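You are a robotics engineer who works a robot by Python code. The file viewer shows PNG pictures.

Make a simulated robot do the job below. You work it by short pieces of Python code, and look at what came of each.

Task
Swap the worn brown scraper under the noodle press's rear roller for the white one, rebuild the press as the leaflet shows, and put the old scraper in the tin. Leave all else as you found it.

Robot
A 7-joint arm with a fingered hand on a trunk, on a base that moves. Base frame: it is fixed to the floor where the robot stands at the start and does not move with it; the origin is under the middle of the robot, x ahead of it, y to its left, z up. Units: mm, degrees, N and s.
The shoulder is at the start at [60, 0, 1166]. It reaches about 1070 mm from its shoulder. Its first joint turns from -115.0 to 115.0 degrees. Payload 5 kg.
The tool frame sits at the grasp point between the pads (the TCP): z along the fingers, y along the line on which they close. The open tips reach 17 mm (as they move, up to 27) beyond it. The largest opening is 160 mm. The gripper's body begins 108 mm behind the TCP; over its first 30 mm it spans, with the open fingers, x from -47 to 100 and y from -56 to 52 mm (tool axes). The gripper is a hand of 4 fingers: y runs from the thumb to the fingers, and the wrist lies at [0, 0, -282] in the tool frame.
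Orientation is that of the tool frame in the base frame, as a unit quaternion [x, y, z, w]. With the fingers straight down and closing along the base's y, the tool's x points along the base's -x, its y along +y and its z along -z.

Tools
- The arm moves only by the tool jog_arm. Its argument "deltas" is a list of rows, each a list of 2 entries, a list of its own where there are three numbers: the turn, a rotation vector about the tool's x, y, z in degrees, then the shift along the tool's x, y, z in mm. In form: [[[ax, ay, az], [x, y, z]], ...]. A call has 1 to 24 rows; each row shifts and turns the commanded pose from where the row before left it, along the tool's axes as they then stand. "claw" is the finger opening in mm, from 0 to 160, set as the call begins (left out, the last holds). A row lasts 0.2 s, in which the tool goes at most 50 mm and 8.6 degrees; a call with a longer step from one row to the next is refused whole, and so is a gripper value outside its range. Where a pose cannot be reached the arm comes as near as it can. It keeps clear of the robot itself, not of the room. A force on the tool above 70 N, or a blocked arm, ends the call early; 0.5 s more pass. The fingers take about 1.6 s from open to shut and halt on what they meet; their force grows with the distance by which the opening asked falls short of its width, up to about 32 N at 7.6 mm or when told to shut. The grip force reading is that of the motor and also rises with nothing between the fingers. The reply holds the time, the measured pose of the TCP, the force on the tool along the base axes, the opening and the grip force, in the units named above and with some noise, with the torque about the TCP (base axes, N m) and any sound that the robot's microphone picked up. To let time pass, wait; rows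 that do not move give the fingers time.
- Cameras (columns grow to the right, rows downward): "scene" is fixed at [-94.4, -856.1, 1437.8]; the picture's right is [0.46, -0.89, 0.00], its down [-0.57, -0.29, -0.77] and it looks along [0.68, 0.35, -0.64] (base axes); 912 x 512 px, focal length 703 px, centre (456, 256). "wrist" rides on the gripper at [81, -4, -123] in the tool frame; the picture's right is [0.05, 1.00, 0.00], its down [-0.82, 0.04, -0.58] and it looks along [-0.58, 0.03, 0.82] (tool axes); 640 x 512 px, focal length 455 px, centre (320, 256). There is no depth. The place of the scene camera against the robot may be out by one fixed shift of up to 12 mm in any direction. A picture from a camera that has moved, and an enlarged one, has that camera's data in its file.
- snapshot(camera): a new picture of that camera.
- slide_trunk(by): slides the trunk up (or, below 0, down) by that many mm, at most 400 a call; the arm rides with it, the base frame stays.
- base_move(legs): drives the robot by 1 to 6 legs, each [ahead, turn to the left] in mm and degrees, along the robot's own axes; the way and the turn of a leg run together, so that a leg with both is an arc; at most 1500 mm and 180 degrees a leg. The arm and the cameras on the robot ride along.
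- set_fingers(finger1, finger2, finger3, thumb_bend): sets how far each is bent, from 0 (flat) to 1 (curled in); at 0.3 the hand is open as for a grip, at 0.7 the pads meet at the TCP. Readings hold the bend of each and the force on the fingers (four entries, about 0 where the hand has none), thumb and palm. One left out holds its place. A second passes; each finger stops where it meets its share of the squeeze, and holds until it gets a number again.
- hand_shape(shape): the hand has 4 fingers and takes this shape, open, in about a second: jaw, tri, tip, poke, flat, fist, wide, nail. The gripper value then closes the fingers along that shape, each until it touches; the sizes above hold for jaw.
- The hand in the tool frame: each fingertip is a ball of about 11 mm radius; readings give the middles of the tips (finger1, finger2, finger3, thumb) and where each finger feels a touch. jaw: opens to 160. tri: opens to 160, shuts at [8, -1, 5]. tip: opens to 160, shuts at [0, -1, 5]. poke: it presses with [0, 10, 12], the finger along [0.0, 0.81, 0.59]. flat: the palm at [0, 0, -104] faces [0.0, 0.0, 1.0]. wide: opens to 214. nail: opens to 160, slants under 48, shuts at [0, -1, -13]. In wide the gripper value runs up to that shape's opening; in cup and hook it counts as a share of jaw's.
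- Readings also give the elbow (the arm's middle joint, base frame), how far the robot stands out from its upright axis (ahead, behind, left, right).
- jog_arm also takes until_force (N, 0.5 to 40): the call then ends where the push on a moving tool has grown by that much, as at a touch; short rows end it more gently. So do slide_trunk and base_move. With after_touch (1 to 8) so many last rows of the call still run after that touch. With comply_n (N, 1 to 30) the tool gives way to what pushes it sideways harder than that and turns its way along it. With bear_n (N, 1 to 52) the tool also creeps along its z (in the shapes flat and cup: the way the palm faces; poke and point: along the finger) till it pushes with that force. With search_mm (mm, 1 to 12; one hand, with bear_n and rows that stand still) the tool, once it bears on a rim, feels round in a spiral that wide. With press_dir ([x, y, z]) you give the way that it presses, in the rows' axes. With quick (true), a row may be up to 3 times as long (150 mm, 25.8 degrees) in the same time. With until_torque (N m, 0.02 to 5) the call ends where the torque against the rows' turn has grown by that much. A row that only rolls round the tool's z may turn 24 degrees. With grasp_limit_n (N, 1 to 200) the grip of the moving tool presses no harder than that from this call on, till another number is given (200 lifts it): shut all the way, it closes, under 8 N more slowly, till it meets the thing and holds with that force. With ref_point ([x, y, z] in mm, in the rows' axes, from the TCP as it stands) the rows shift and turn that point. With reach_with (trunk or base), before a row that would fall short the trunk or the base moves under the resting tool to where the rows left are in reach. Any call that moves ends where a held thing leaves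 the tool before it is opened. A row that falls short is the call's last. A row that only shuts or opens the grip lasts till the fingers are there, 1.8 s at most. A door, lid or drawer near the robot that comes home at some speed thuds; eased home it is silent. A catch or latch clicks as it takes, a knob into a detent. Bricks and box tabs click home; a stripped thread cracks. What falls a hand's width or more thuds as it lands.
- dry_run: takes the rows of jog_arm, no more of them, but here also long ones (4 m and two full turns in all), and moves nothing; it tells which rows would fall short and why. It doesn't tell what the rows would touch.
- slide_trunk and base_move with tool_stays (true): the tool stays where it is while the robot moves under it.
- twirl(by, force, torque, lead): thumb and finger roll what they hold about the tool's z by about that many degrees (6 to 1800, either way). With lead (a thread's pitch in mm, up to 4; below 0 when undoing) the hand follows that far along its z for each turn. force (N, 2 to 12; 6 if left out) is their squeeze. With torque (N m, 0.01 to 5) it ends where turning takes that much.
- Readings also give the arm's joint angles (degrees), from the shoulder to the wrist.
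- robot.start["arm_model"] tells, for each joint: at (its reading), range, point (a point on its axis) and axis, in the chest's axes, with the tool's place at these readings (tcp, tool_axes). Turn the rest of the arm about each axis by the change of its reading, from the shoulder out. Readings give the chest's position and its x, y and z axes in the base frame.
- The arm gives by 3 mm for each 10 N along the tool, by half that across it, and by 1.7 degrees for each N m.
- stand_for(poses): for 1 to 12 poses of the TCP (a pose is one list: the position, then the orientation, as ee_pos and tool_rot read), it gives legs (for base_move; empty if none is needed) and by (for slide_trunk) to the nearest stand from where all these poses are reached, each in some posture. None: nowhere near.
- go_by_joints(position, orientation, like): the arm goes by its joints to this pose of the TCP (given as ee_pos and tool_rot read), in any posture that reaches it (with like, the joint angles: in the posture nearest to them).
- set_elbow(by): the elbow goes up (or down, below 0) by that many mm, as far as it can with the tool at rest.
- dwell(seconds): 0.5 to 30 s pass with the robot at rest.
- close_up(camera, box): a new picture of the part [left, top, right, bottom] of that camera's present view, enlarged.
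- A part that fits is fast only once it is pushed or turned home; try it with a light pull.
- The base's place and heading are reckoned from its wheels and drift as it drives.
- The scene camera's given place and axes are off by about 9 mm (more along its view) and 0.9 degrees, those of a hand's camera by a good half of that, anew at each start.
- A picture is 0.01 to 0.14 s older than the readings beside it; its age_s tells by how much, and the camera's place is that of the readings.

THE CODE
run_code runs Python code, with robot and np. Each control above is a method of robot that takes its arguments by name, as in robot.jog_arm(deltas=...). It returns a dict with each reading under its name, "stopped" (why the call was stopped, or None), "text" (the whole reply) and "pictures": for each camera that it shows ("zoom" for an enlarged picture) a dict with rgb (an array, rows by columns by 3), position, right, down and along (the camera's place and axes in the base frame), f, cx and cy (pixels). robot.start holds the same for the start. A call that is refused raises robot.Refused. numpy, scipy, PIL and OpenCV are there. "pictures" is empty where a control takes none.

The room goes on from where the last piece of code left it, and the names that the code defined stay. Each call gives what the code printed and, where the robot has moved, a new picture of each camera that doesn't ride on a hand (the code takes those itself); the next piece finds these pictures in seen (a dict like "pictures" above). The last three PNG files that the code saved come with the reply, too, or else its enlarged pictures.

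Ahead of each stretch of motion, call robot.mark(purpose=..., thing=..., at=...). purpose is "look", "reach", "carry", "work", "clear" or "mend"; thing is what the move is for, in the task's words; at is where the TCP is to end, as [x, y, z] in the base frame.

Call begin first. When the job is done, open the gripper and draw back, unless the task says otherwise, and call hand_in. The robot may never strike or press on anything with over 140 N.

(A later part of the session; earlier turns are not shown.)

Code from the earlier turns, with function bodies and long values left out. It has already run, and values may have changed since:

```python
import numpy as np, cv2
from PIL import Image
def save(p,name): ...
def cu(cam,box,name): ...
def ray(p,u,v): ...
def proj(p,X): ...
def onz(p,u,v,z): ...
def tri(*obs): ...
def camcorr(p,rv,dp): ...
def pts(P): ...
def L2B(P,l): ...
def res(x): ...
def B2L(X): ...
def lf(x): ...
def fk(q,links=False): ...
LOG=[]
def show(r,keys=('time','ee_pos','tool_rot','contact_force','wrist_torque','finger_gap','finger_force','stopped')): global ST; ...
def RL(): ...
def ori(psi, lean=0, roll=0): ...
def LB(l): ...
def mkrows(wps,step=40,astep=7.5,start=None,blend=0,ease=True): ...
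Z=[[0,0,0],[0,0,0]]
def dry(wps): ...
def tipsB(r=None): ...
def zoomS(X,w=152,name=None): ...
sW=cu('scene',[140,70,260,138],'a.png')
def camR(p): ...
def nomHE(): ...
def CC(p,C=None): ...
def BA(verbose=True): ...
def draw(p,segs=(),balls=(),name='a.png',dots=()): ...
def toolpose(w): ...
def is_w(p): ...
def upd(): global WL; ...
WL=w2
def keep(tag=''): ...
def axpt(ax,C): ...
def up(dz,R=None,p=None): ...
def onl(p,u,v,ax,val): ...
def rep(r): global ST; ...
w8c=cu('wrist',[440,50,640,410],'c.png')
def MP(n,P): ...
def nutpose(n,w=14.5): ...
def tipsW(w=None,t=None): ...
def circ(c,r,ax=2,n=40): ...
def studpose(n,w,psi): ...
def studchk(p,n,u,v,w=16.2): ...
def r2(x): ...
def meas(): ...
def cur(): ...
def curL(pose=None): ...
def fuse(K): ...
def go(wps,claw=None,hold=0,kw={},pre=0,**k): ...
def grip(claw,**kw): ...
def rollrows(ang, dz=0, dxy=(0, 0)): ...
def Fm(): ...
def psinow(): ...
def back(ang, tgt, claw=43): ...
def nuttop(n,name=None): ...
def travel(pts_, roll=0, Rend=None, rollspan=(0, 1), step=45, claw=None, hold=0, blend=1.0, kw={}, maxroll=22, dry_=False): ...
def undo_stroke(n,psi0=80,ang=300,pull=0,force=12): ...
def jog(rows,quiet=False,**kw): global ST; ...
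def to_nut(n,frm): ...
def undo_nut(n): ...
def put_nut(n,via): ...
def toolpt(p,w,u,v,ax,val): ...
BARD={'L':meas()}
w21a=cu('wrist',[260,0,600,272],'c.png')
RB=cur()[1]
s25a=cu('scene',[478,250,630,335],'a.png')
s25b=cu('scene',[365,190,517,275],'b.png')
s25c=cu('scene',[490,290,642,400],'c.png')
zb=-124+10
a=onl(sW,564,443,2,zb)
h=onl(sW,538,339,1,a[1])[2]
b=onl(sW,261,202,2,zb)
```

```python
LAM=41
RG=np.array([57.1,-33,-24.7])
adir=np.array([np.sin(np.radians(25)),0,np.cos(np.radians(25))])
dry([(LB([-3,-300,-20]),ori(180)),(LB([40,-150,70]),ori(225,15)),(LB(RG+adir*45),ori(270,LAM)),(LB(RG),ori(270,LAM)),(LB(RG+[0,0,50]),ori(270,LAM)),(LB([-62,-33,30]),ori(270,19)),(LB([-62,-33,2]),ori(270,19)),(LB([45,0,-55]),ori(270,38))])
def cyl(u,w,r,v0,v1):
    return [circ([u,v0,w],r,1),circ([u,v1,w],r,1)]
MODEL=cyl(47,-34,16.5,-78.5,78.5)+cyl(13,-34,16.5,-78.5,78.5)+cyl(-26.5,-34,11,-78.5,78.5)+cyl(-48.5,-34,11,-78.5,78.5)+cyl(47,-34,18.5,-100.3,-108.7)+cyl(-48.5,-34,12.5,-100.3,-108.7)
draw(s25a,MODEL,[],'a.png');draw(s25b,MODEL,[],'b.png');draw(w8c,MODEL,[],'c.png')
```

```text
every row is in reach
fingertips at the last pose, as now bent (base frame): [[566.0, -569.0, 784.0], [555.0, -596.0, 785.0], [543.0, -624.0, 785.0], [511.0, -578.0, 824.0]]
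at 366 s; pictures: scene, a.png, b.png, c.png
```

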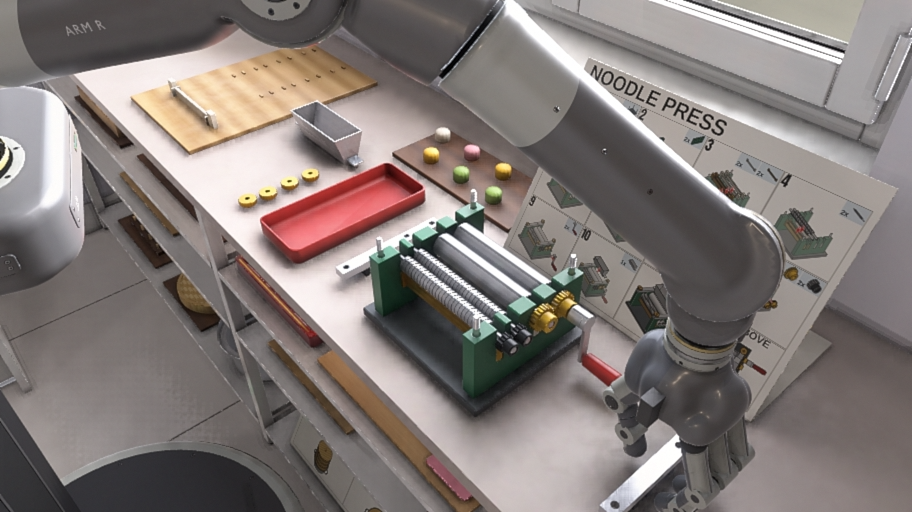

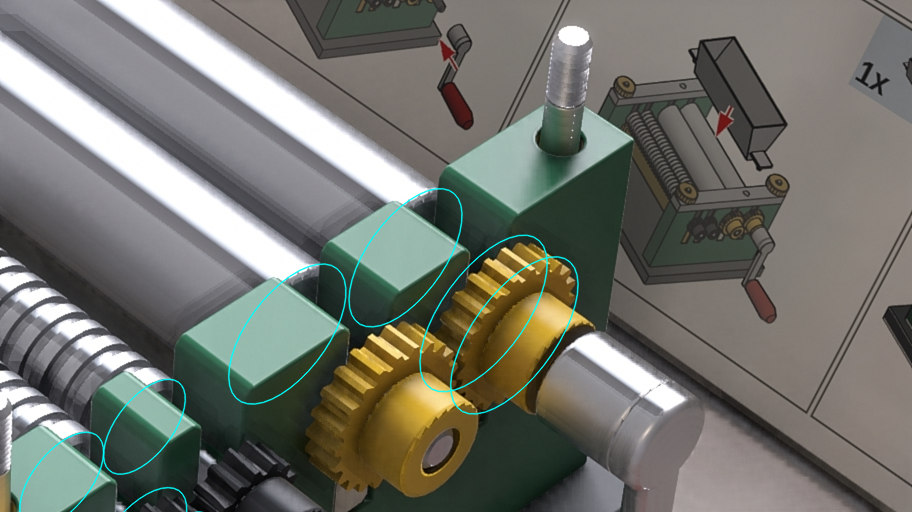

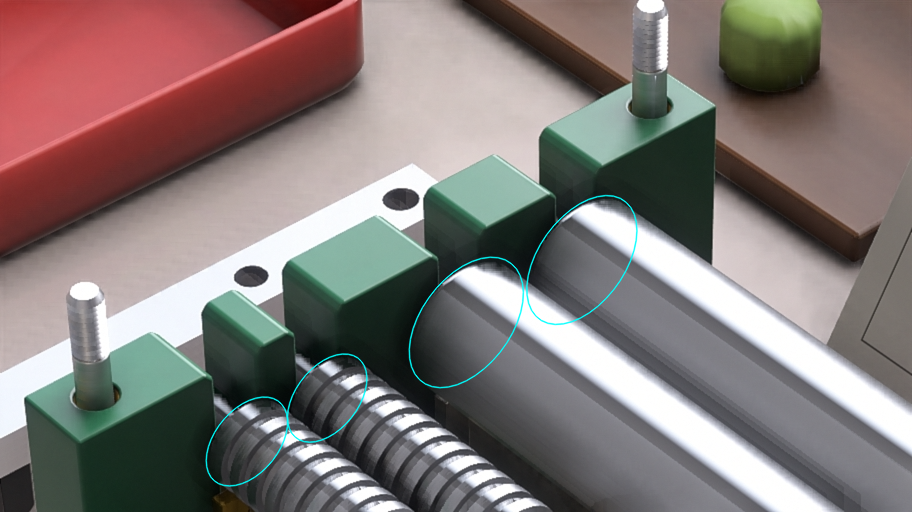

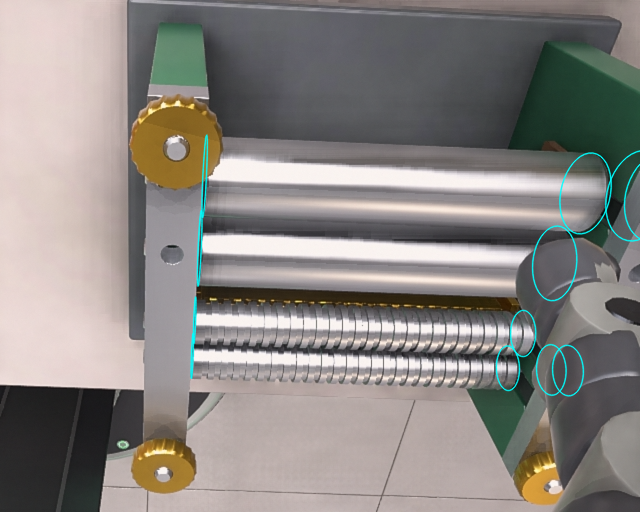

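```python
robot.mark(purpose='reach',thing='rear roller',at=LB(RG).tolist())
go([(LB([-3,-300,-45]),ori(180),25),(LB([10,-240,45]),ori(200,8)),(LB([55,-90,70]),ori(255,33)),(LB(RG+adir*60),ori(270,LAM)),(LB(RG+adir*22),ori(270,LAM),12)],claw=48,step=45,astep=8.2,blend=1,hold=3)
w26=keep('roll0');draw(WL,MODEL,[],'a.png');s26=zoomS(LB([55,-33,-10]),200,'b.png');print(B2L(tipsW()))
```

```text
t 370.7 [ 66.6 -31.8  -6.1] psi 269.7 lean 40.9 roll -0.3 Fm [ 0.1 -0.  -0.1] T [-0.02 -0.01  0.02] gap 46.8 gf 0.0 ff [0.1, 0.0, 0.0, 0.0, 0.0, 0.0] q [2, 78, -8, 37, -53, 128, -68] []
[[ 88.02  -1.86 -34.1 ]
 [ 88.73 -32.56 -33.03]
 [ 88.6  -61.16 -32.96]
 [ 37.47 -31.38  14.53]]
at 371 s; pictures: scene, a.png, b.png
```

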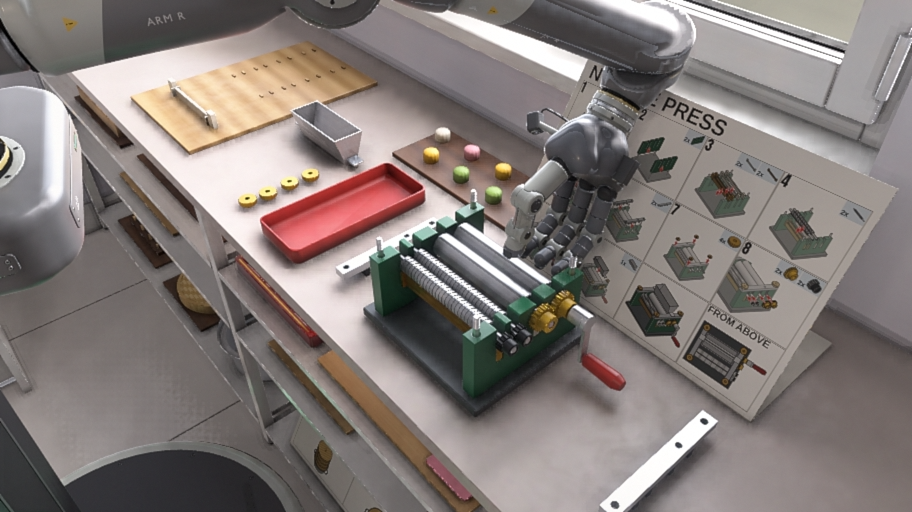

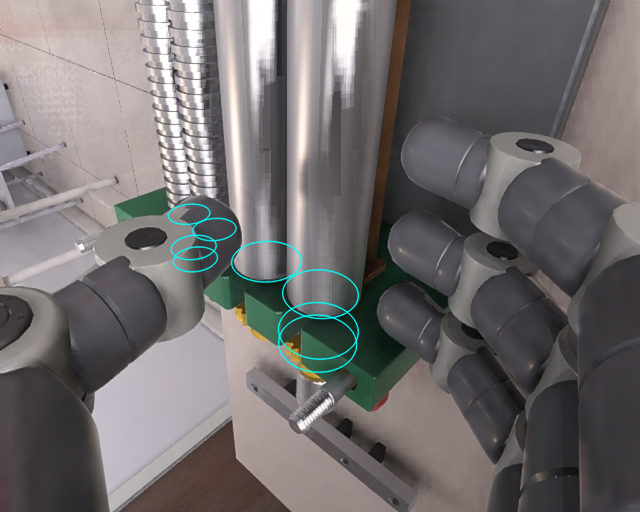

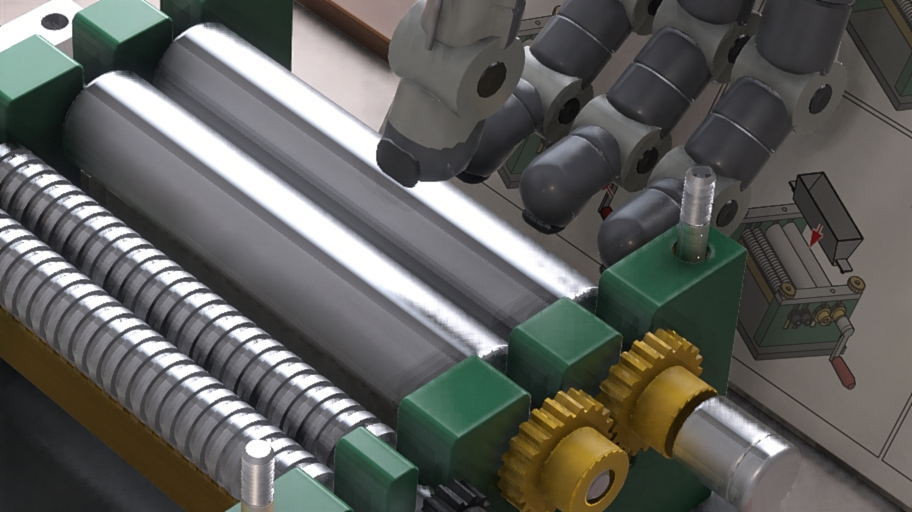

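```python
w26a=cu('wrist',[220,230,440,440],'a.png')
MODEL=cyl(47,-34,16,-78,78)+cyl(13,-34,16,-78,78)+[circ([77.9,-90.1,16.2],2.7),LB([[89.8,-80.2,-12],[89.8,-100,-12],[54,-100,-12],[54,-80.2,-12],[89.8,-80.2,-12],[89.8,-80.2,-107]])]
draw(w26a,MODEL,[],'b.png')
```

```text
at 371 s; pictures: a.png, b.png
```

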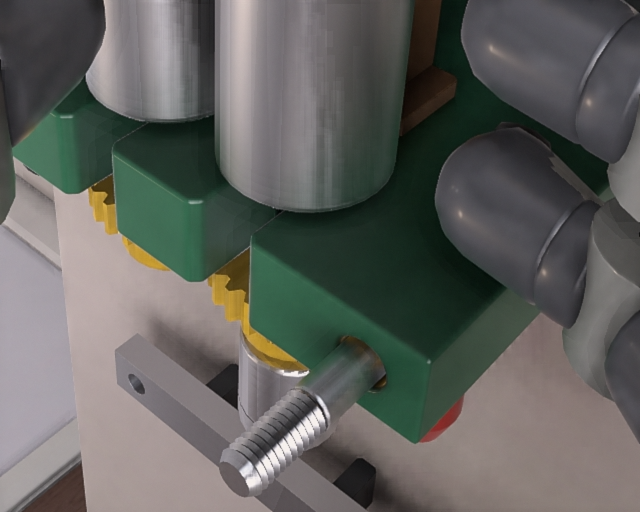

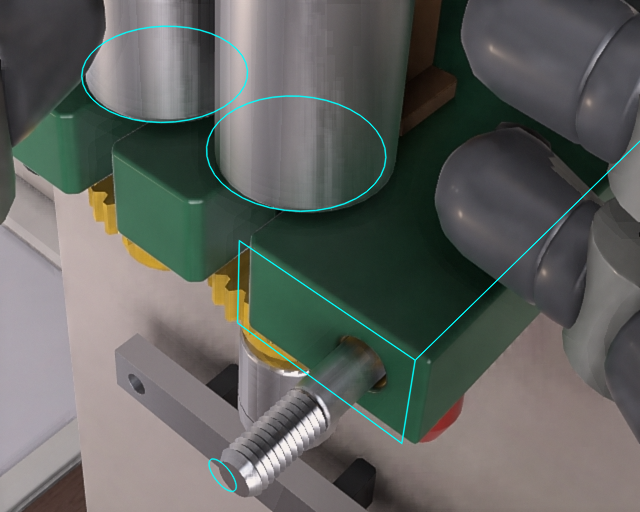

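```python
RG=np.array([57.1,-33,-24.7])+[1.0,0,-0.8]
r=go([(LB(RG),ori(270,LAM))],step=4,hold=2,kw=dict(until_force=3))
print(B2L(tipsW()))
w27=keep('roll1');cu('wrist',[130,100,530,420],'a.png');s27=zoomS(LB([55,-33,-20]),170,'b.png')
```

```text
t 372.7 [ 57.9 -33.1 -26.7] psi 269.7 lean 41.0 roll -0.2 Fm [0.2 0.1 0.2] T [ 0.01 -0.01  0.  ] gap 46.8 gf 0.0 ff [0.0, 0.0, 0.0, 0.0, 0.1, 0.0] q [2, 78, -8, 40, -51, 124, -65] []
[[ 78.82  -3.42 -54.96]
 [ 79.5  -34.12 -53.94]
 [ 79.33 -62.72 -53.91]
 [ 28.24 -32.95  -6.37]]
at 373 s; pictures: scene, a.png, b.png
```

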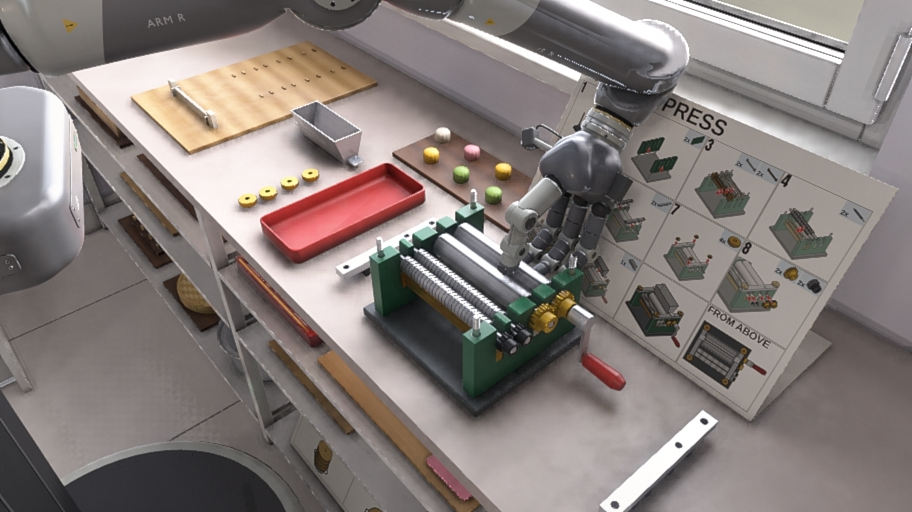

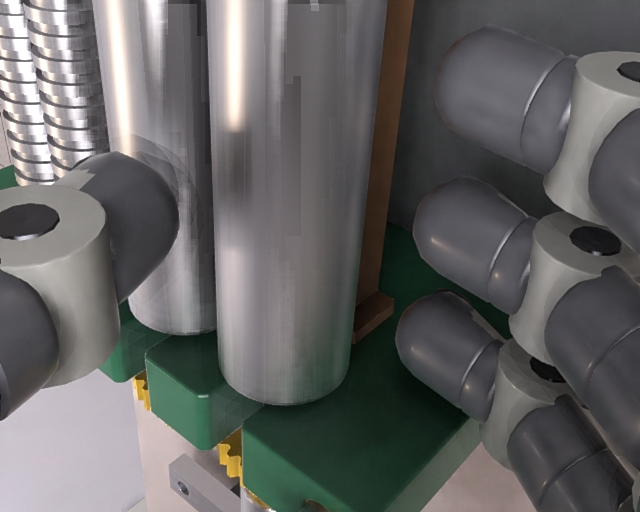

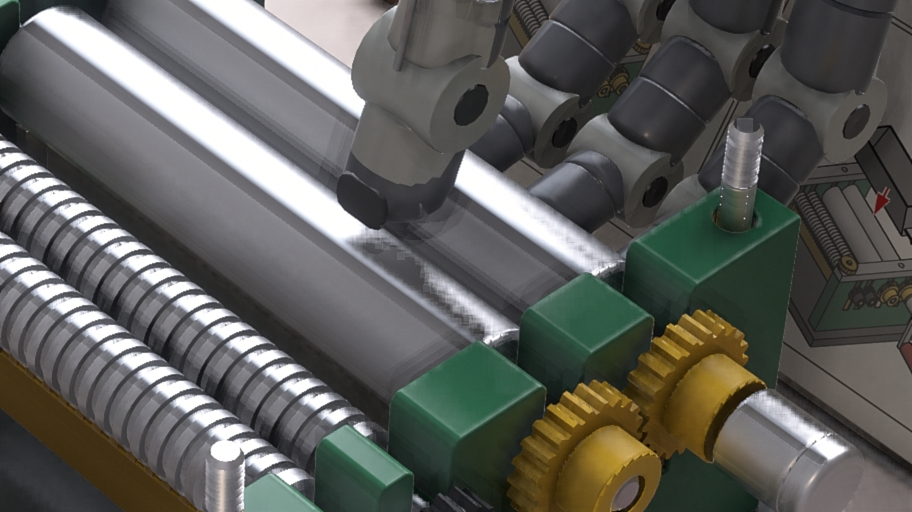

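```python
grip(0,grasp_limit_n=30);print(B2L(tipsW()),ST['fingertips'])
w28=keep('roll2');w28a=cu('wrist',[130,100,530,420],'a.png');s28=zoomS(LB([55,-33,-20]),170,'b.png');ROLG=meas()
```

```text
t 374.0 [ 58.4 -33.  -26.7] psi 269.7 lean 41.0 roll -0.3 Fm [-0.1  0.   0.2] T [-0.03 -0.04  0.01] gap 24.4 gf 15.0 ff [0.3, 2.1, 0.6, 0.0, 1.3, 0.0] q [2, 78, -8, 40, -51, 124, -65] ['touch: [[30.5, 12.6, 9.5], [0.0, 12.9, 9.1], [-29.7, 12.4, 9.4], [-0.2, -17.3, 8.2]]']
[[ 71.99  -2.26 -46.7 ]
 [ 71.47 -32.56 -46.47]
 [ 70.85 -63.16 -46.81]
 [ 33.98 -33.12 -12.62]] [[30.9, 22.8, 6.1], [0.6, 22.4, 6.4], [-30.0, 22.3, 7.2], [-0.2, -28.1, 5.4]]
at 374 s; pictures: scene, a.png, b.png
```

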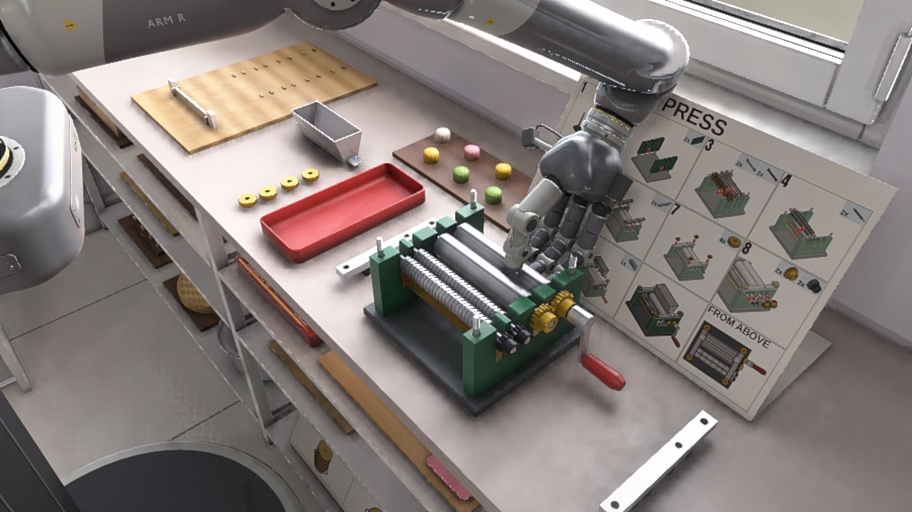

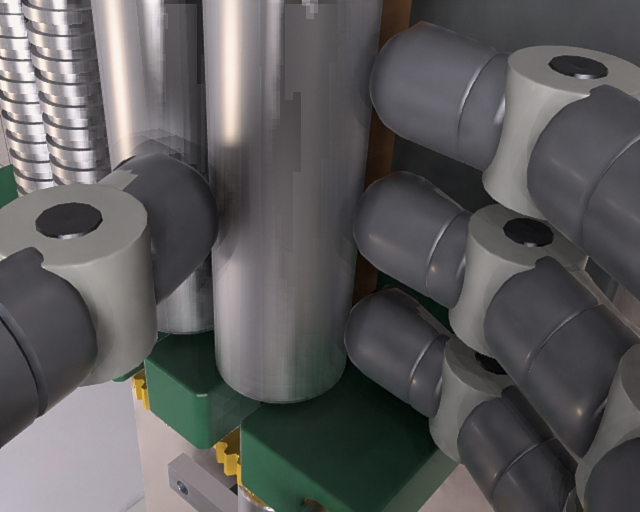

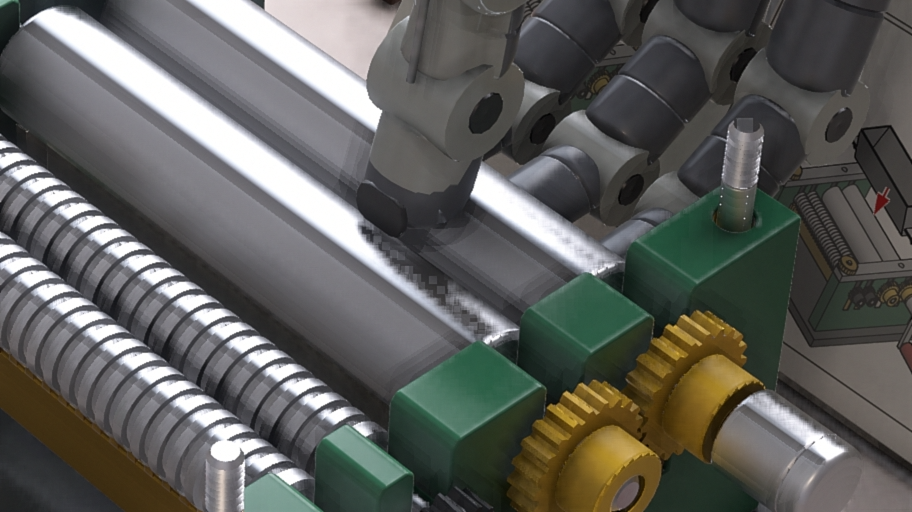

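```python
r=jog([Z,Z,Z],claw=0,grasp_limit_n=30);print(B2L(tipsW()),ST['fingertips'])
```

```text
t 374.8 [ 57.8 -32.8 -26.9] psi 269.7 lean 40.9 roll -0.2 Fm [ 0.9 -0.8  0. ] T [ 0.07 -0.03 -0.03] gap 24.2 gf 30.2 ff [9.0, 7.5, 9.0, 0.1, 25.4, 0.0] q [2, 78, -7, 40, -51, 123, -65] ['touch: [[30.4, 12.8, 9.4], [0.2, 13.2, 9.0], [-30.0, 13.2, 8.8], [0.0, -17.2, 6.1]]']
[[ 70.78  -2.56 -46.72]
 [ 70.07 -32.56 -45.05]
 [ 70.11 -62.76 -45.09]
 [ 37.16 -33.44 -13.84]] [[30.4, 22.1, 6.4], [0.4, 20.6, 5.7], [-29.8, 20.8, 5.8], [-0.7, -24.7, 3.7]]
at 375 s; pictures: scene
```

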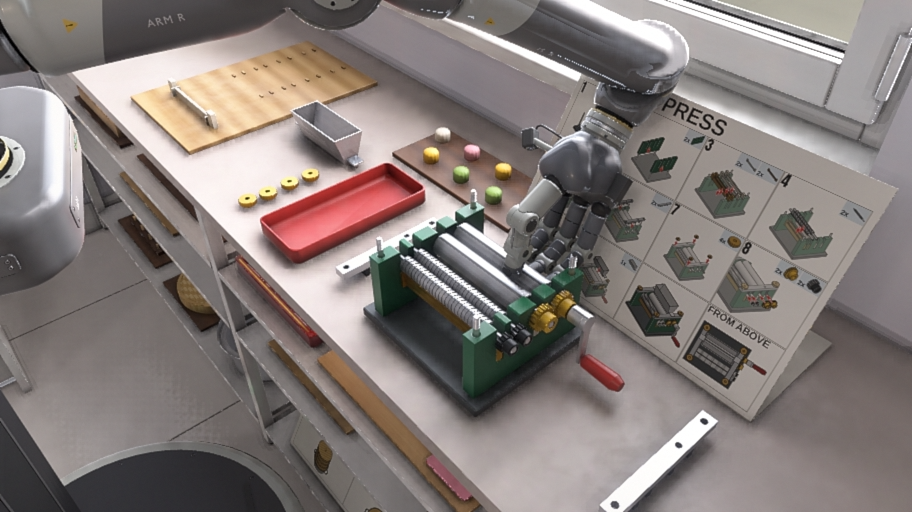

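```python
robot.mark(purpose='carry',thing='rear roller',at=LB([-60,-33,2]).tolist())
r=go([up(10)],step=2.5,hold=3,kw=dict(until_force=20))
w29=keep('roll3');cu('wrist',[130,100,530,420],'a.png');s29=zoomS(LB([47,-90,-30]),260,'b.png')
```

```text
t 376.9 [ 62.6 -32.2 -15.1] psi 269.8 lean 40.5 roll -0.3 Fm [10.5 -1.  -0.2] T [ 0.   -0.13  0.  ] gap 18.4 gf 5.2 ff [2.2, 1.7, 2.6, 0.0, 0.1, 0.0] q [2, 77, -8, 41, -51, 124, -65] ['touch: [[30.9, 12.9, 14.0], [-0.1, 13.6, 14.2], [-30.0, 12.3, 14.8], -]']
at 378 s; pictures: scene, a.png, b.png
```

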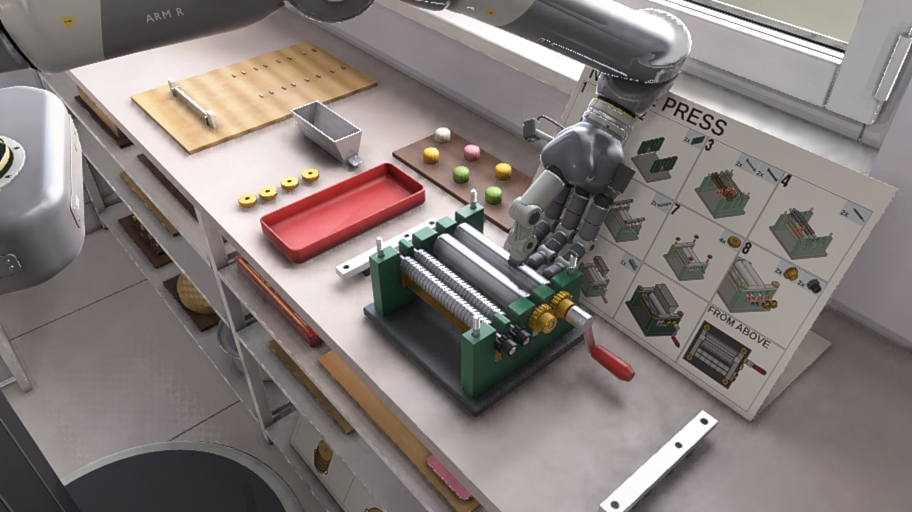

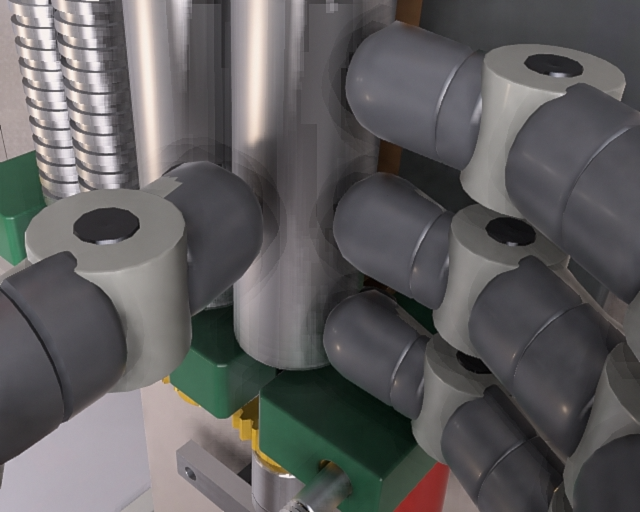

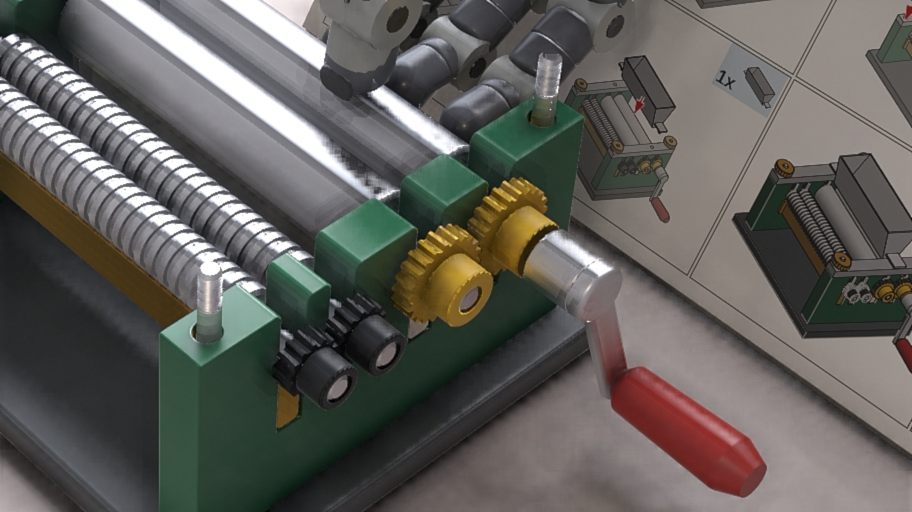

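```python
def fing(**k):
    r=robot.set_fingers(**k);LOG.append({a:b for a,b in r.items() if a!='pictures'});rep(r);print('bend',r['bend'],'tips',r['fingertips']);return r
robot.mark(purpose='mend',thing='rear roller',at=LB([50,-33,-33]).tolist())
fing(finger1=0.62,finger2=0.62,finger3=0.62,thumb_bend=0.49)
print('cmd',curL(cur()));print(B2L(tipsW()))
w30=keep('roll4');cu('wrist',[130,100,530,420],'a.png');s30=zoomS(LB([47,-90,-30]),260,'b.png')
```

```text
t 378.6 [ 58.7 -32.6 -17. ] psi 270.1 lean 41.0 roll -0.2 Fm [ 1.5 -0.2 -0.1] T [ 0.   -0.06  0.01] gap 71.3 gf 0.0 ff [0.0, 0.0, 0.0, 0.1, 0.1, 0.1] q [2, 78, -8, 41, -51, 125, -66] []
bend [0.62, 0.62, 0.62, 0.5] tips [[30.4, 27.1, 5.0], [-0.2, 26.7, 6.1], [-29.5, 27.1, 6.2], [-0.1, -53.7, 4.1]]
cmd (array([ 58. , -33. , -16.4]), 'psi 269.8 lean 41.0 roll -0.2')
[[ 76.45  -2.32 -38.3 ]
 [ 75.52 -32.92 -38.83]
 [ 75.84 -62.22 -39.13]
 [ 16.15 -32.94  15.43]]
at 379 s; pictures: scene, a.png, b.png
```

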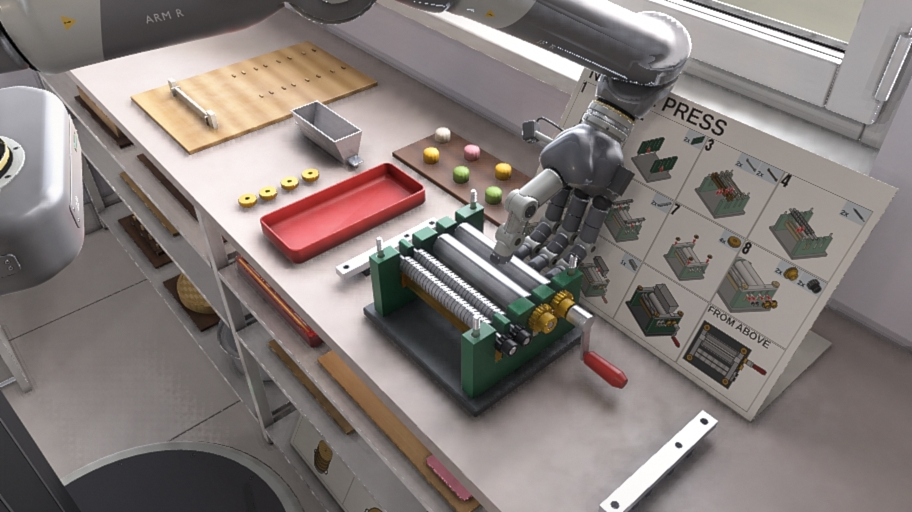

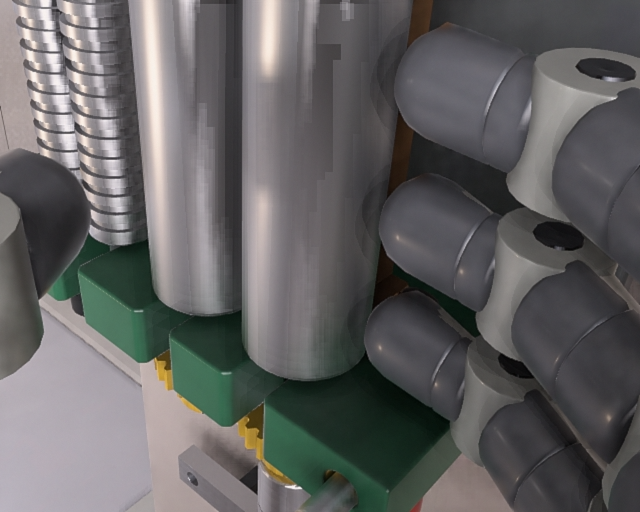

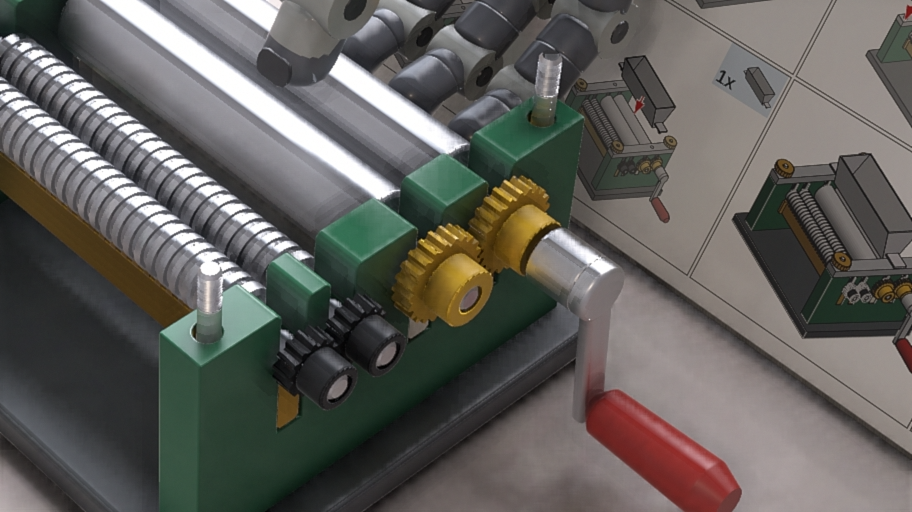

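```python
r=go([(LB([58,-33,-25]),ori(270,LAM)),(LB([55,-33,-31]),ori(270,LAM)),(LB([49.3,-33,-33.3]),ori(270,LAM))],step=4,hold=2,kw=dict(until_force=4))
print(B2L(tipsW()))
s31=zoomS(LB([47,-90,-30]),260)
if not r['bad']:
    robot.mark(purpose='carry',thing='rear roller',at=LB([49,-33,-15]).tolist())
    for k in range(2):
        r=go([up(5)],step=2.5,hold=3,kw=dict(until_force=25))
        if r['bad']: break
w32=keep('roll5');cu('wrist',[130,100,530,420],'a.png');s32=zoomS(LB([47,-90,-30]),260,'b.png')
```

```text
t 380.6 [ 50.3 -33.  -34. ] psi 270.1 lean 41.0 roll -0.1 Fm [-0.3  0.   0. ] T [-0.02  0.01 -0.02] gap 71.7 gf 0.1 ff [0.0, 0.0, 0.0, 0.1, 0.1, 0.0] q [2, 77, -7, 44, -49, 120, -62] []
[[ 67.81  -3.05 -55.55]
 [ 66.82 -33.65 -56.14]
 [ 67.1  -62.95 -56.5 ]
 [  7.5  -33.68  -1.84]]
t 381.8 [ 50.6 -32.7 -28.9] psi 270.1 lean 41.0 roll -0.1 Fm [ 0.7  0.2 -0.2] T [ 0.01 -0.03  0.02] gap 71.7 gf 0.1 ff [0.3, 0.3, 0.3, 0.1, 0.1, 0.0] q [2, 77, -7, 44, -50, 120, -63] ['touch: [[30.2, 16.9, 6.4], -, -, -]']
t 383.2 [ 51.9 -32.5 -25.2] psi 270.1 lean 40.8 roll 0.0 Fm [ 4.5 -1.  -4.8] T [ 0.   -0.05 -0.07] gap 70.8 gf 4.6 ff [3.6, 2.4, 2.6, 0.0, 0.0, 0.0] q [2, 76, -7, 44, -50, 121, -63] ['touch: [[29.8, 16.8, 8.2], [0.0, 17.3, 8.3], [-30.7, 16.9, 7.6], -]']
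at 383 s; pictures: scene, a.png, b.png
```

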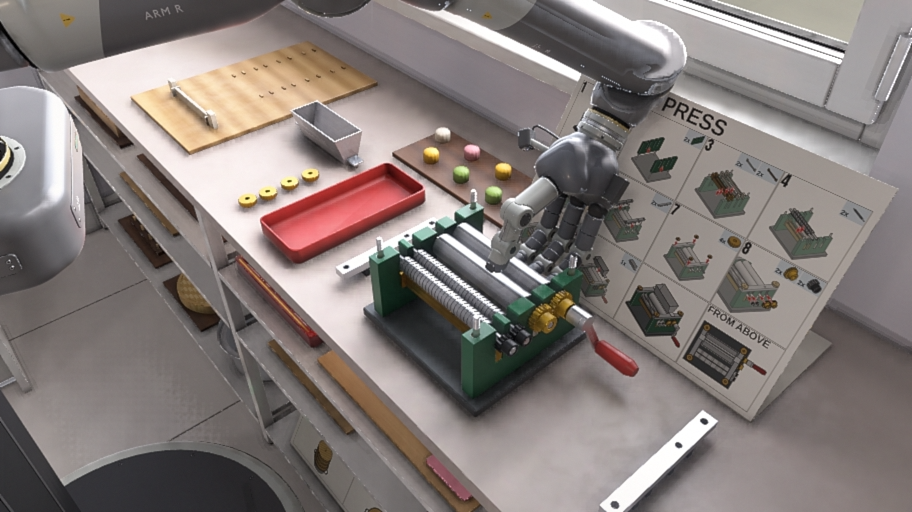

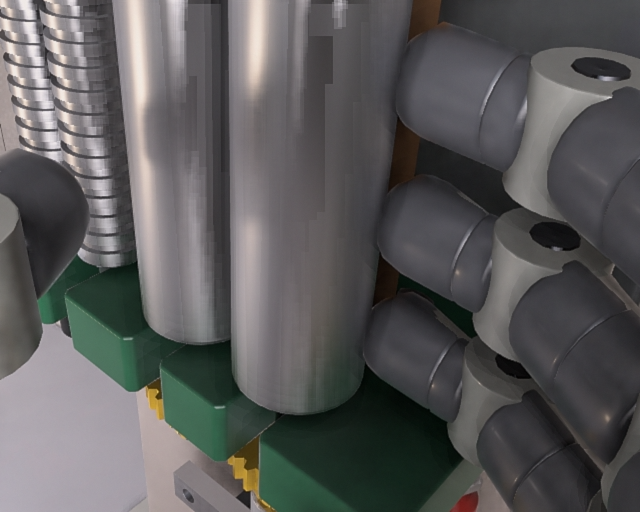

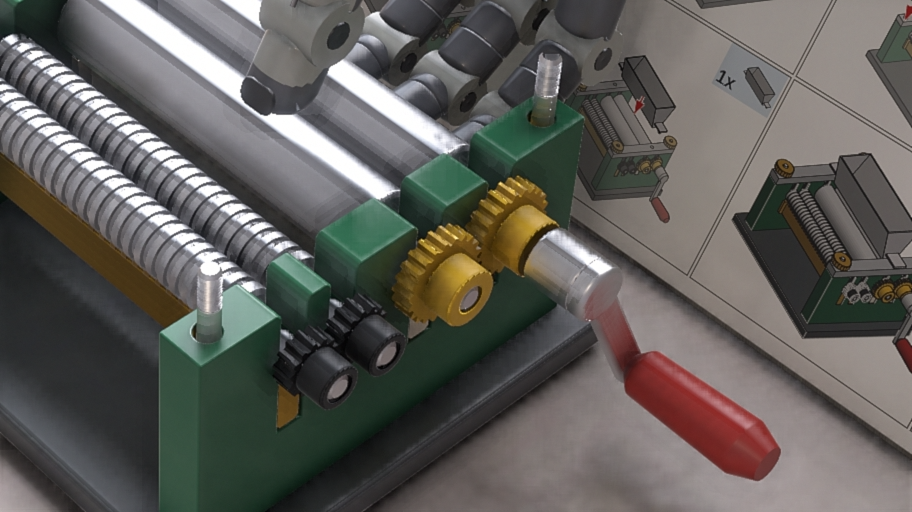

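```python
def TCPfromF(u,w,v=-33): return LB([u-16.2,v,w+21.8])
robot.mark(purpose='mend',thing='rear roller',at=TCPfromF(62.6,-55.4).tolist())
R41=ori(270,LAM)
r=go([(TCPfromF(66.5,-52.8),R41),(TCPfromF(62.4,-55.6),R41)],step=3,hold=3,ease=False)
print(B2L(tipsW()).mean(0) if 0 else B2L(tipsW())[1])
robot.mark(purpose='carry',thing='rear roller',at=LB([46,-33,-15]).tolist())
def upl(du,dw,dv=0): 
    p,R=cur();return (p+RL().apply([du,dv,dw]),R)
ims=[]
for k in range(2):
    r=go([upl(-1.5,2.6)],step=1.5,hold=3,ease=False);print(B2L(tipsW())[1])
    ims.append(np.asarray(zoomS(LB([47,0,-30]),260)['rgb']))
w33=keep('roll6');cu('wrist',[130,100,530,420],'a.png');s33=zoomS(LB([47,-40,-30]),260,'b.png')
```

```text
t 384.8 [ 45.9 -33.1 -34.7] psi 270.2 lean 40.9 roll -0.1 Fm [-0.3  0.9  1.1] T [-0.04 -0.01  0.  ] gap 71.9 gf 0.1 ff [0.0, 0.0, 0.0, 0.1, 0.0, 0.0] q [2, 76, -7, 45, -49, 119, -62] ['stopped in row 7: the held thing left the tool; the commanded pose is now the measured one']
[ 61.95 -34.24 -57.02]
t 386.3 [ 45.6 -32.6 -32.5] psi 270.2 lean 40.9 roll -0.1 Fm [ 2.5 -0.5 -0.5] T [-0.03 -0.05  0.01] gap 71.1 gf 2.5 ff [1.9, 1.6, 1.8, 0.0, 0.0, 0.1] q [2, 76, -7, 46, -49, 118, -62] ['touch: [[30.3, 16.6, 5.2], [0.2, 16.6, 4.8], [-30.2, 16.6, 5.1], -]']
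[ 62.32 -33.49 -54.32]
t 388.0 [ 45.2 -32.5 -31.6] psi 270.2 lean 40.9 roll -0.2 Fm [ 3.9  0.1 -3.7] T [-0.08 -0.01  0.05] gap 71.9 gf 4.9 ff [2.8, 3.3, 2.7, 0.0, 0.0, 0.1] q [2, 76, -7, 46, -49, 118, -61] ['touch: [[30.2, 17.8, 4.1], [0.0, 17.3, 5.0], [-30.5, 17.2, 5.6], -]']
[ 61.65 -32.32 -54.37]
at 388 s; pictures: scene, a.png, b.png
```

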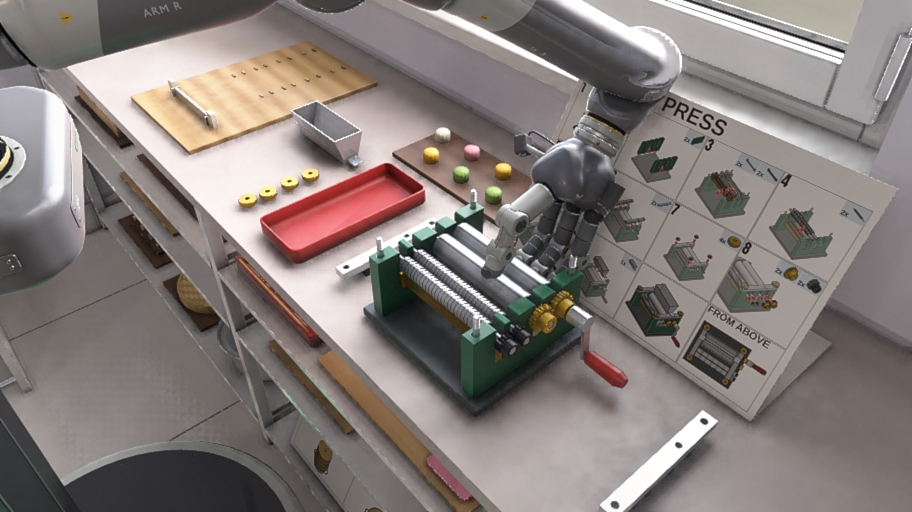

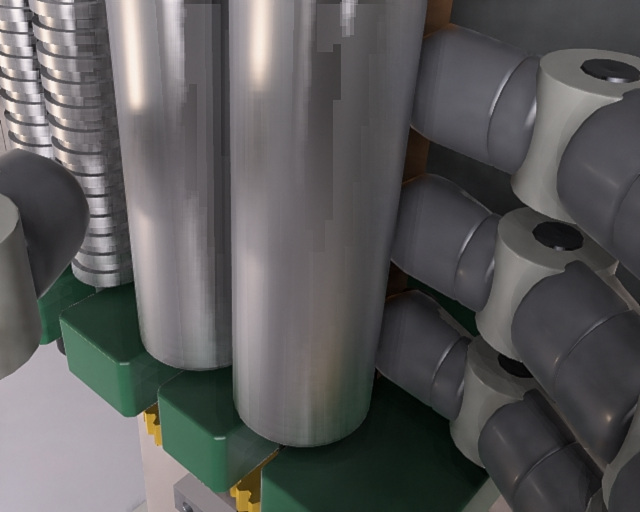

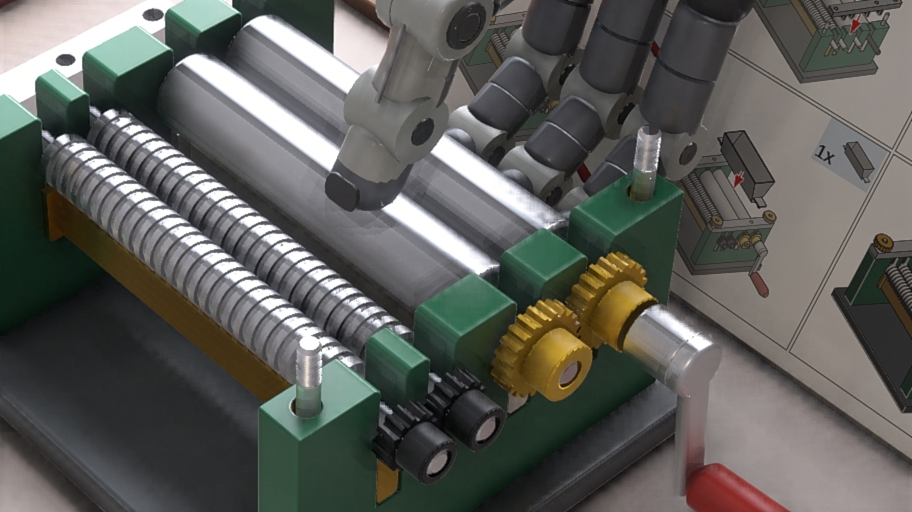

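```python
def ends():
    a=np.asarray(zoomS(LB([47,78,-25]),120)['rgb'])[100:400,300:640];b=np.asarray(zoomS(LB([47,-110,-30]),120)['rgb'])[60:360,300:640]
    return np.vstack([a,b])
ims=[ends()]
for k in range(2):
    r=go([upl(-1.4,3.0)],step=1.7,hold=3,ease=False);print(B2L(tipsW())[1],curL(cur()))
    ims.append(ends())
Image.fromarray(np.hstack(ims).astype(np.uint8)).save('b.png');cu('wrist',[130,100,530,420],'a.png')
```

```text
t 389.1 [ 44.5 -31.8 -29.3] psi 270.1 lean 40.8 roll -0.2 Fm [ 8.1 -2.4 -8.6] T [-0.09 -0.05 -0.03] gap 72.3 gf 5.6 ff [4.5, 3.9, 3.6, 0.0, 0.1, 0.1] q [2, 75, -7, 48, -48, 118, -61] ['touch: [[29.8, 19.6, 4.5], [0.0, 19.6, 4.8], [-30.5, 19.1, 3.8], -]']
[ 61.59 -31.95 -52.1 ] (array([ 41.5, -33.1, -26.5]), 'psi 270.2 lean 40.9 roll -0.1')
t 390.2 [ 42.3 -32.3 -25.8] psi 270.2 lean 40.9 roll -0.1 Fm [ 7.1 -1.9 -8.5] T [-0.02  0.01 -0.06] gap 71.3 gf 6.1 ff [4.1, 3.8, 3.4, 0.0, 0.0, 0.0] q [2, 74, -7, 48, -48, 117, -61] ['touch: [[30.6, 18.5, 4.5], [-0.1, 18.0, 5.3], [-30.0, 17.9, 2.1], -]']
[ 58.83 -31.97 -48.79] (array([ 40.1, -33.1, -23.5]), 'psi 270.2 lean 40.9 roll -0.1')
at 390 s; pictures: scene, b.png, a.png
```

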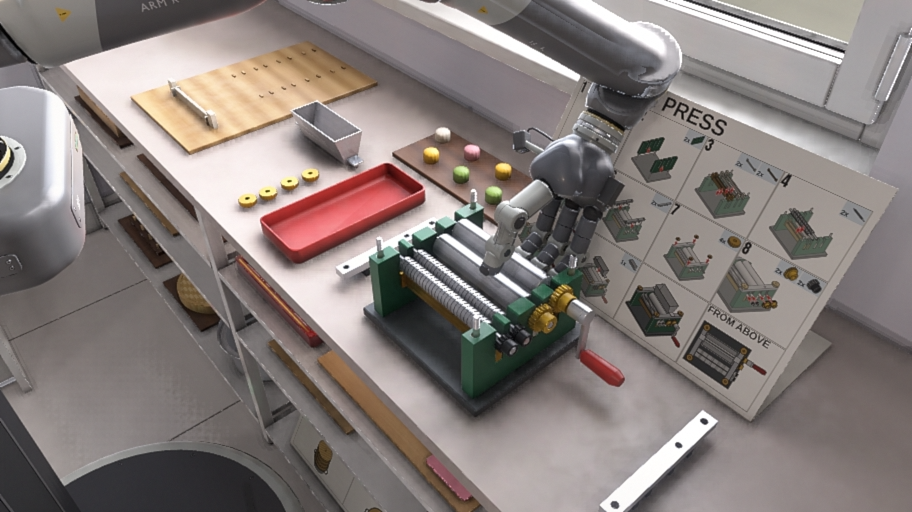

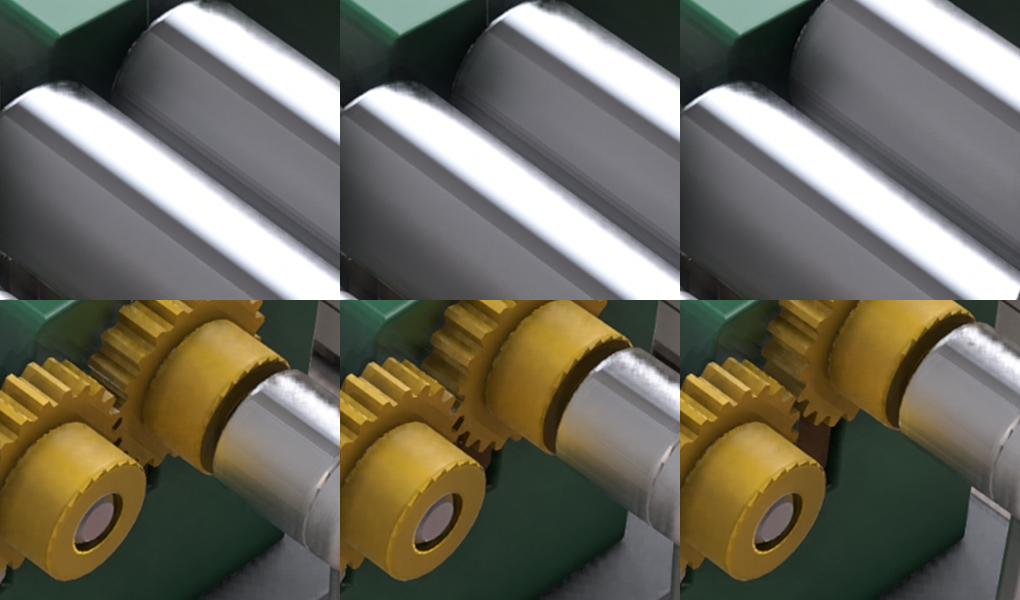

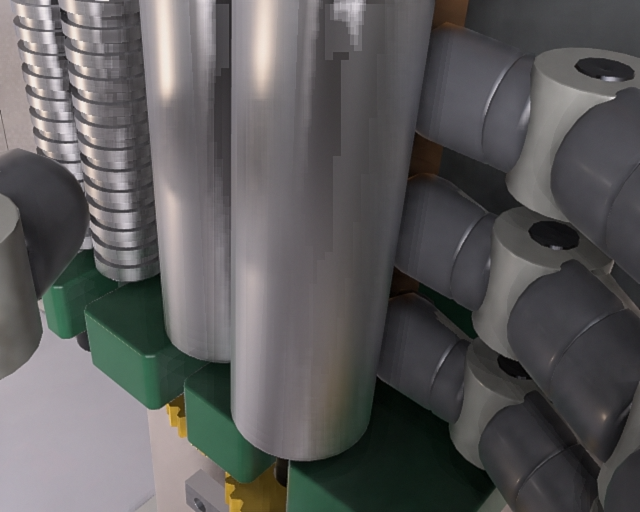

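```python
r=go([upl(2.8,9.6)],step=2.5,hold=3,ease=False);print(B2L(tipsW()),curL(cur()))
w34=keep('roll7');w34a=cu('wrist',[130,100,530,420],'a.png');s34=zoomS(LB([47,-30,-20]),260)
def rollerov(u,w,sl=0,v=0):
    return [circ([u,78+v,w+sl*111],16,1),circ([u,-78+v,w-sl*45],16,1),circ([u,-110+v,w-sl*77],18.5,1),circ([u,-150+v,w-sl*117],11,1)]
draw(s34,rollerov(46.3,-20),[(x,10.5) for x in tipsW()],'b.png')
```

```text
t 391.7 [ 44.5 -31.1 -15.5] psi 270.2 lean 41.0 roll -0.0 Fm [ 4.5 -0.6 -6.6] T [ 0.03 -0.01 -0.03] gap 70.1 gf 3.7 ff [2.6, 2.5, 2.8, 0.0, 0.1, 0.0] q [2, 74, -7, 48, -49, 119, -62] ['touch: [[30.2, 16.8, 4.1], [0.3, 16.8, 3.9], [-29.6, 16.7, 2.6], -]']
[[ 59.88  -1.54 -36.86]
 [ 59.72 -31.44 -36.69]
 [ 61.23 -59.94 -36.11]
 [  2.   -31.5   16.26]] (array([ 42.9, -33.1, -13.9]), 'psi 270.2 lean 40.9 roll -0.1')
at 392 s; pictures: scene, a.png, b.png
```

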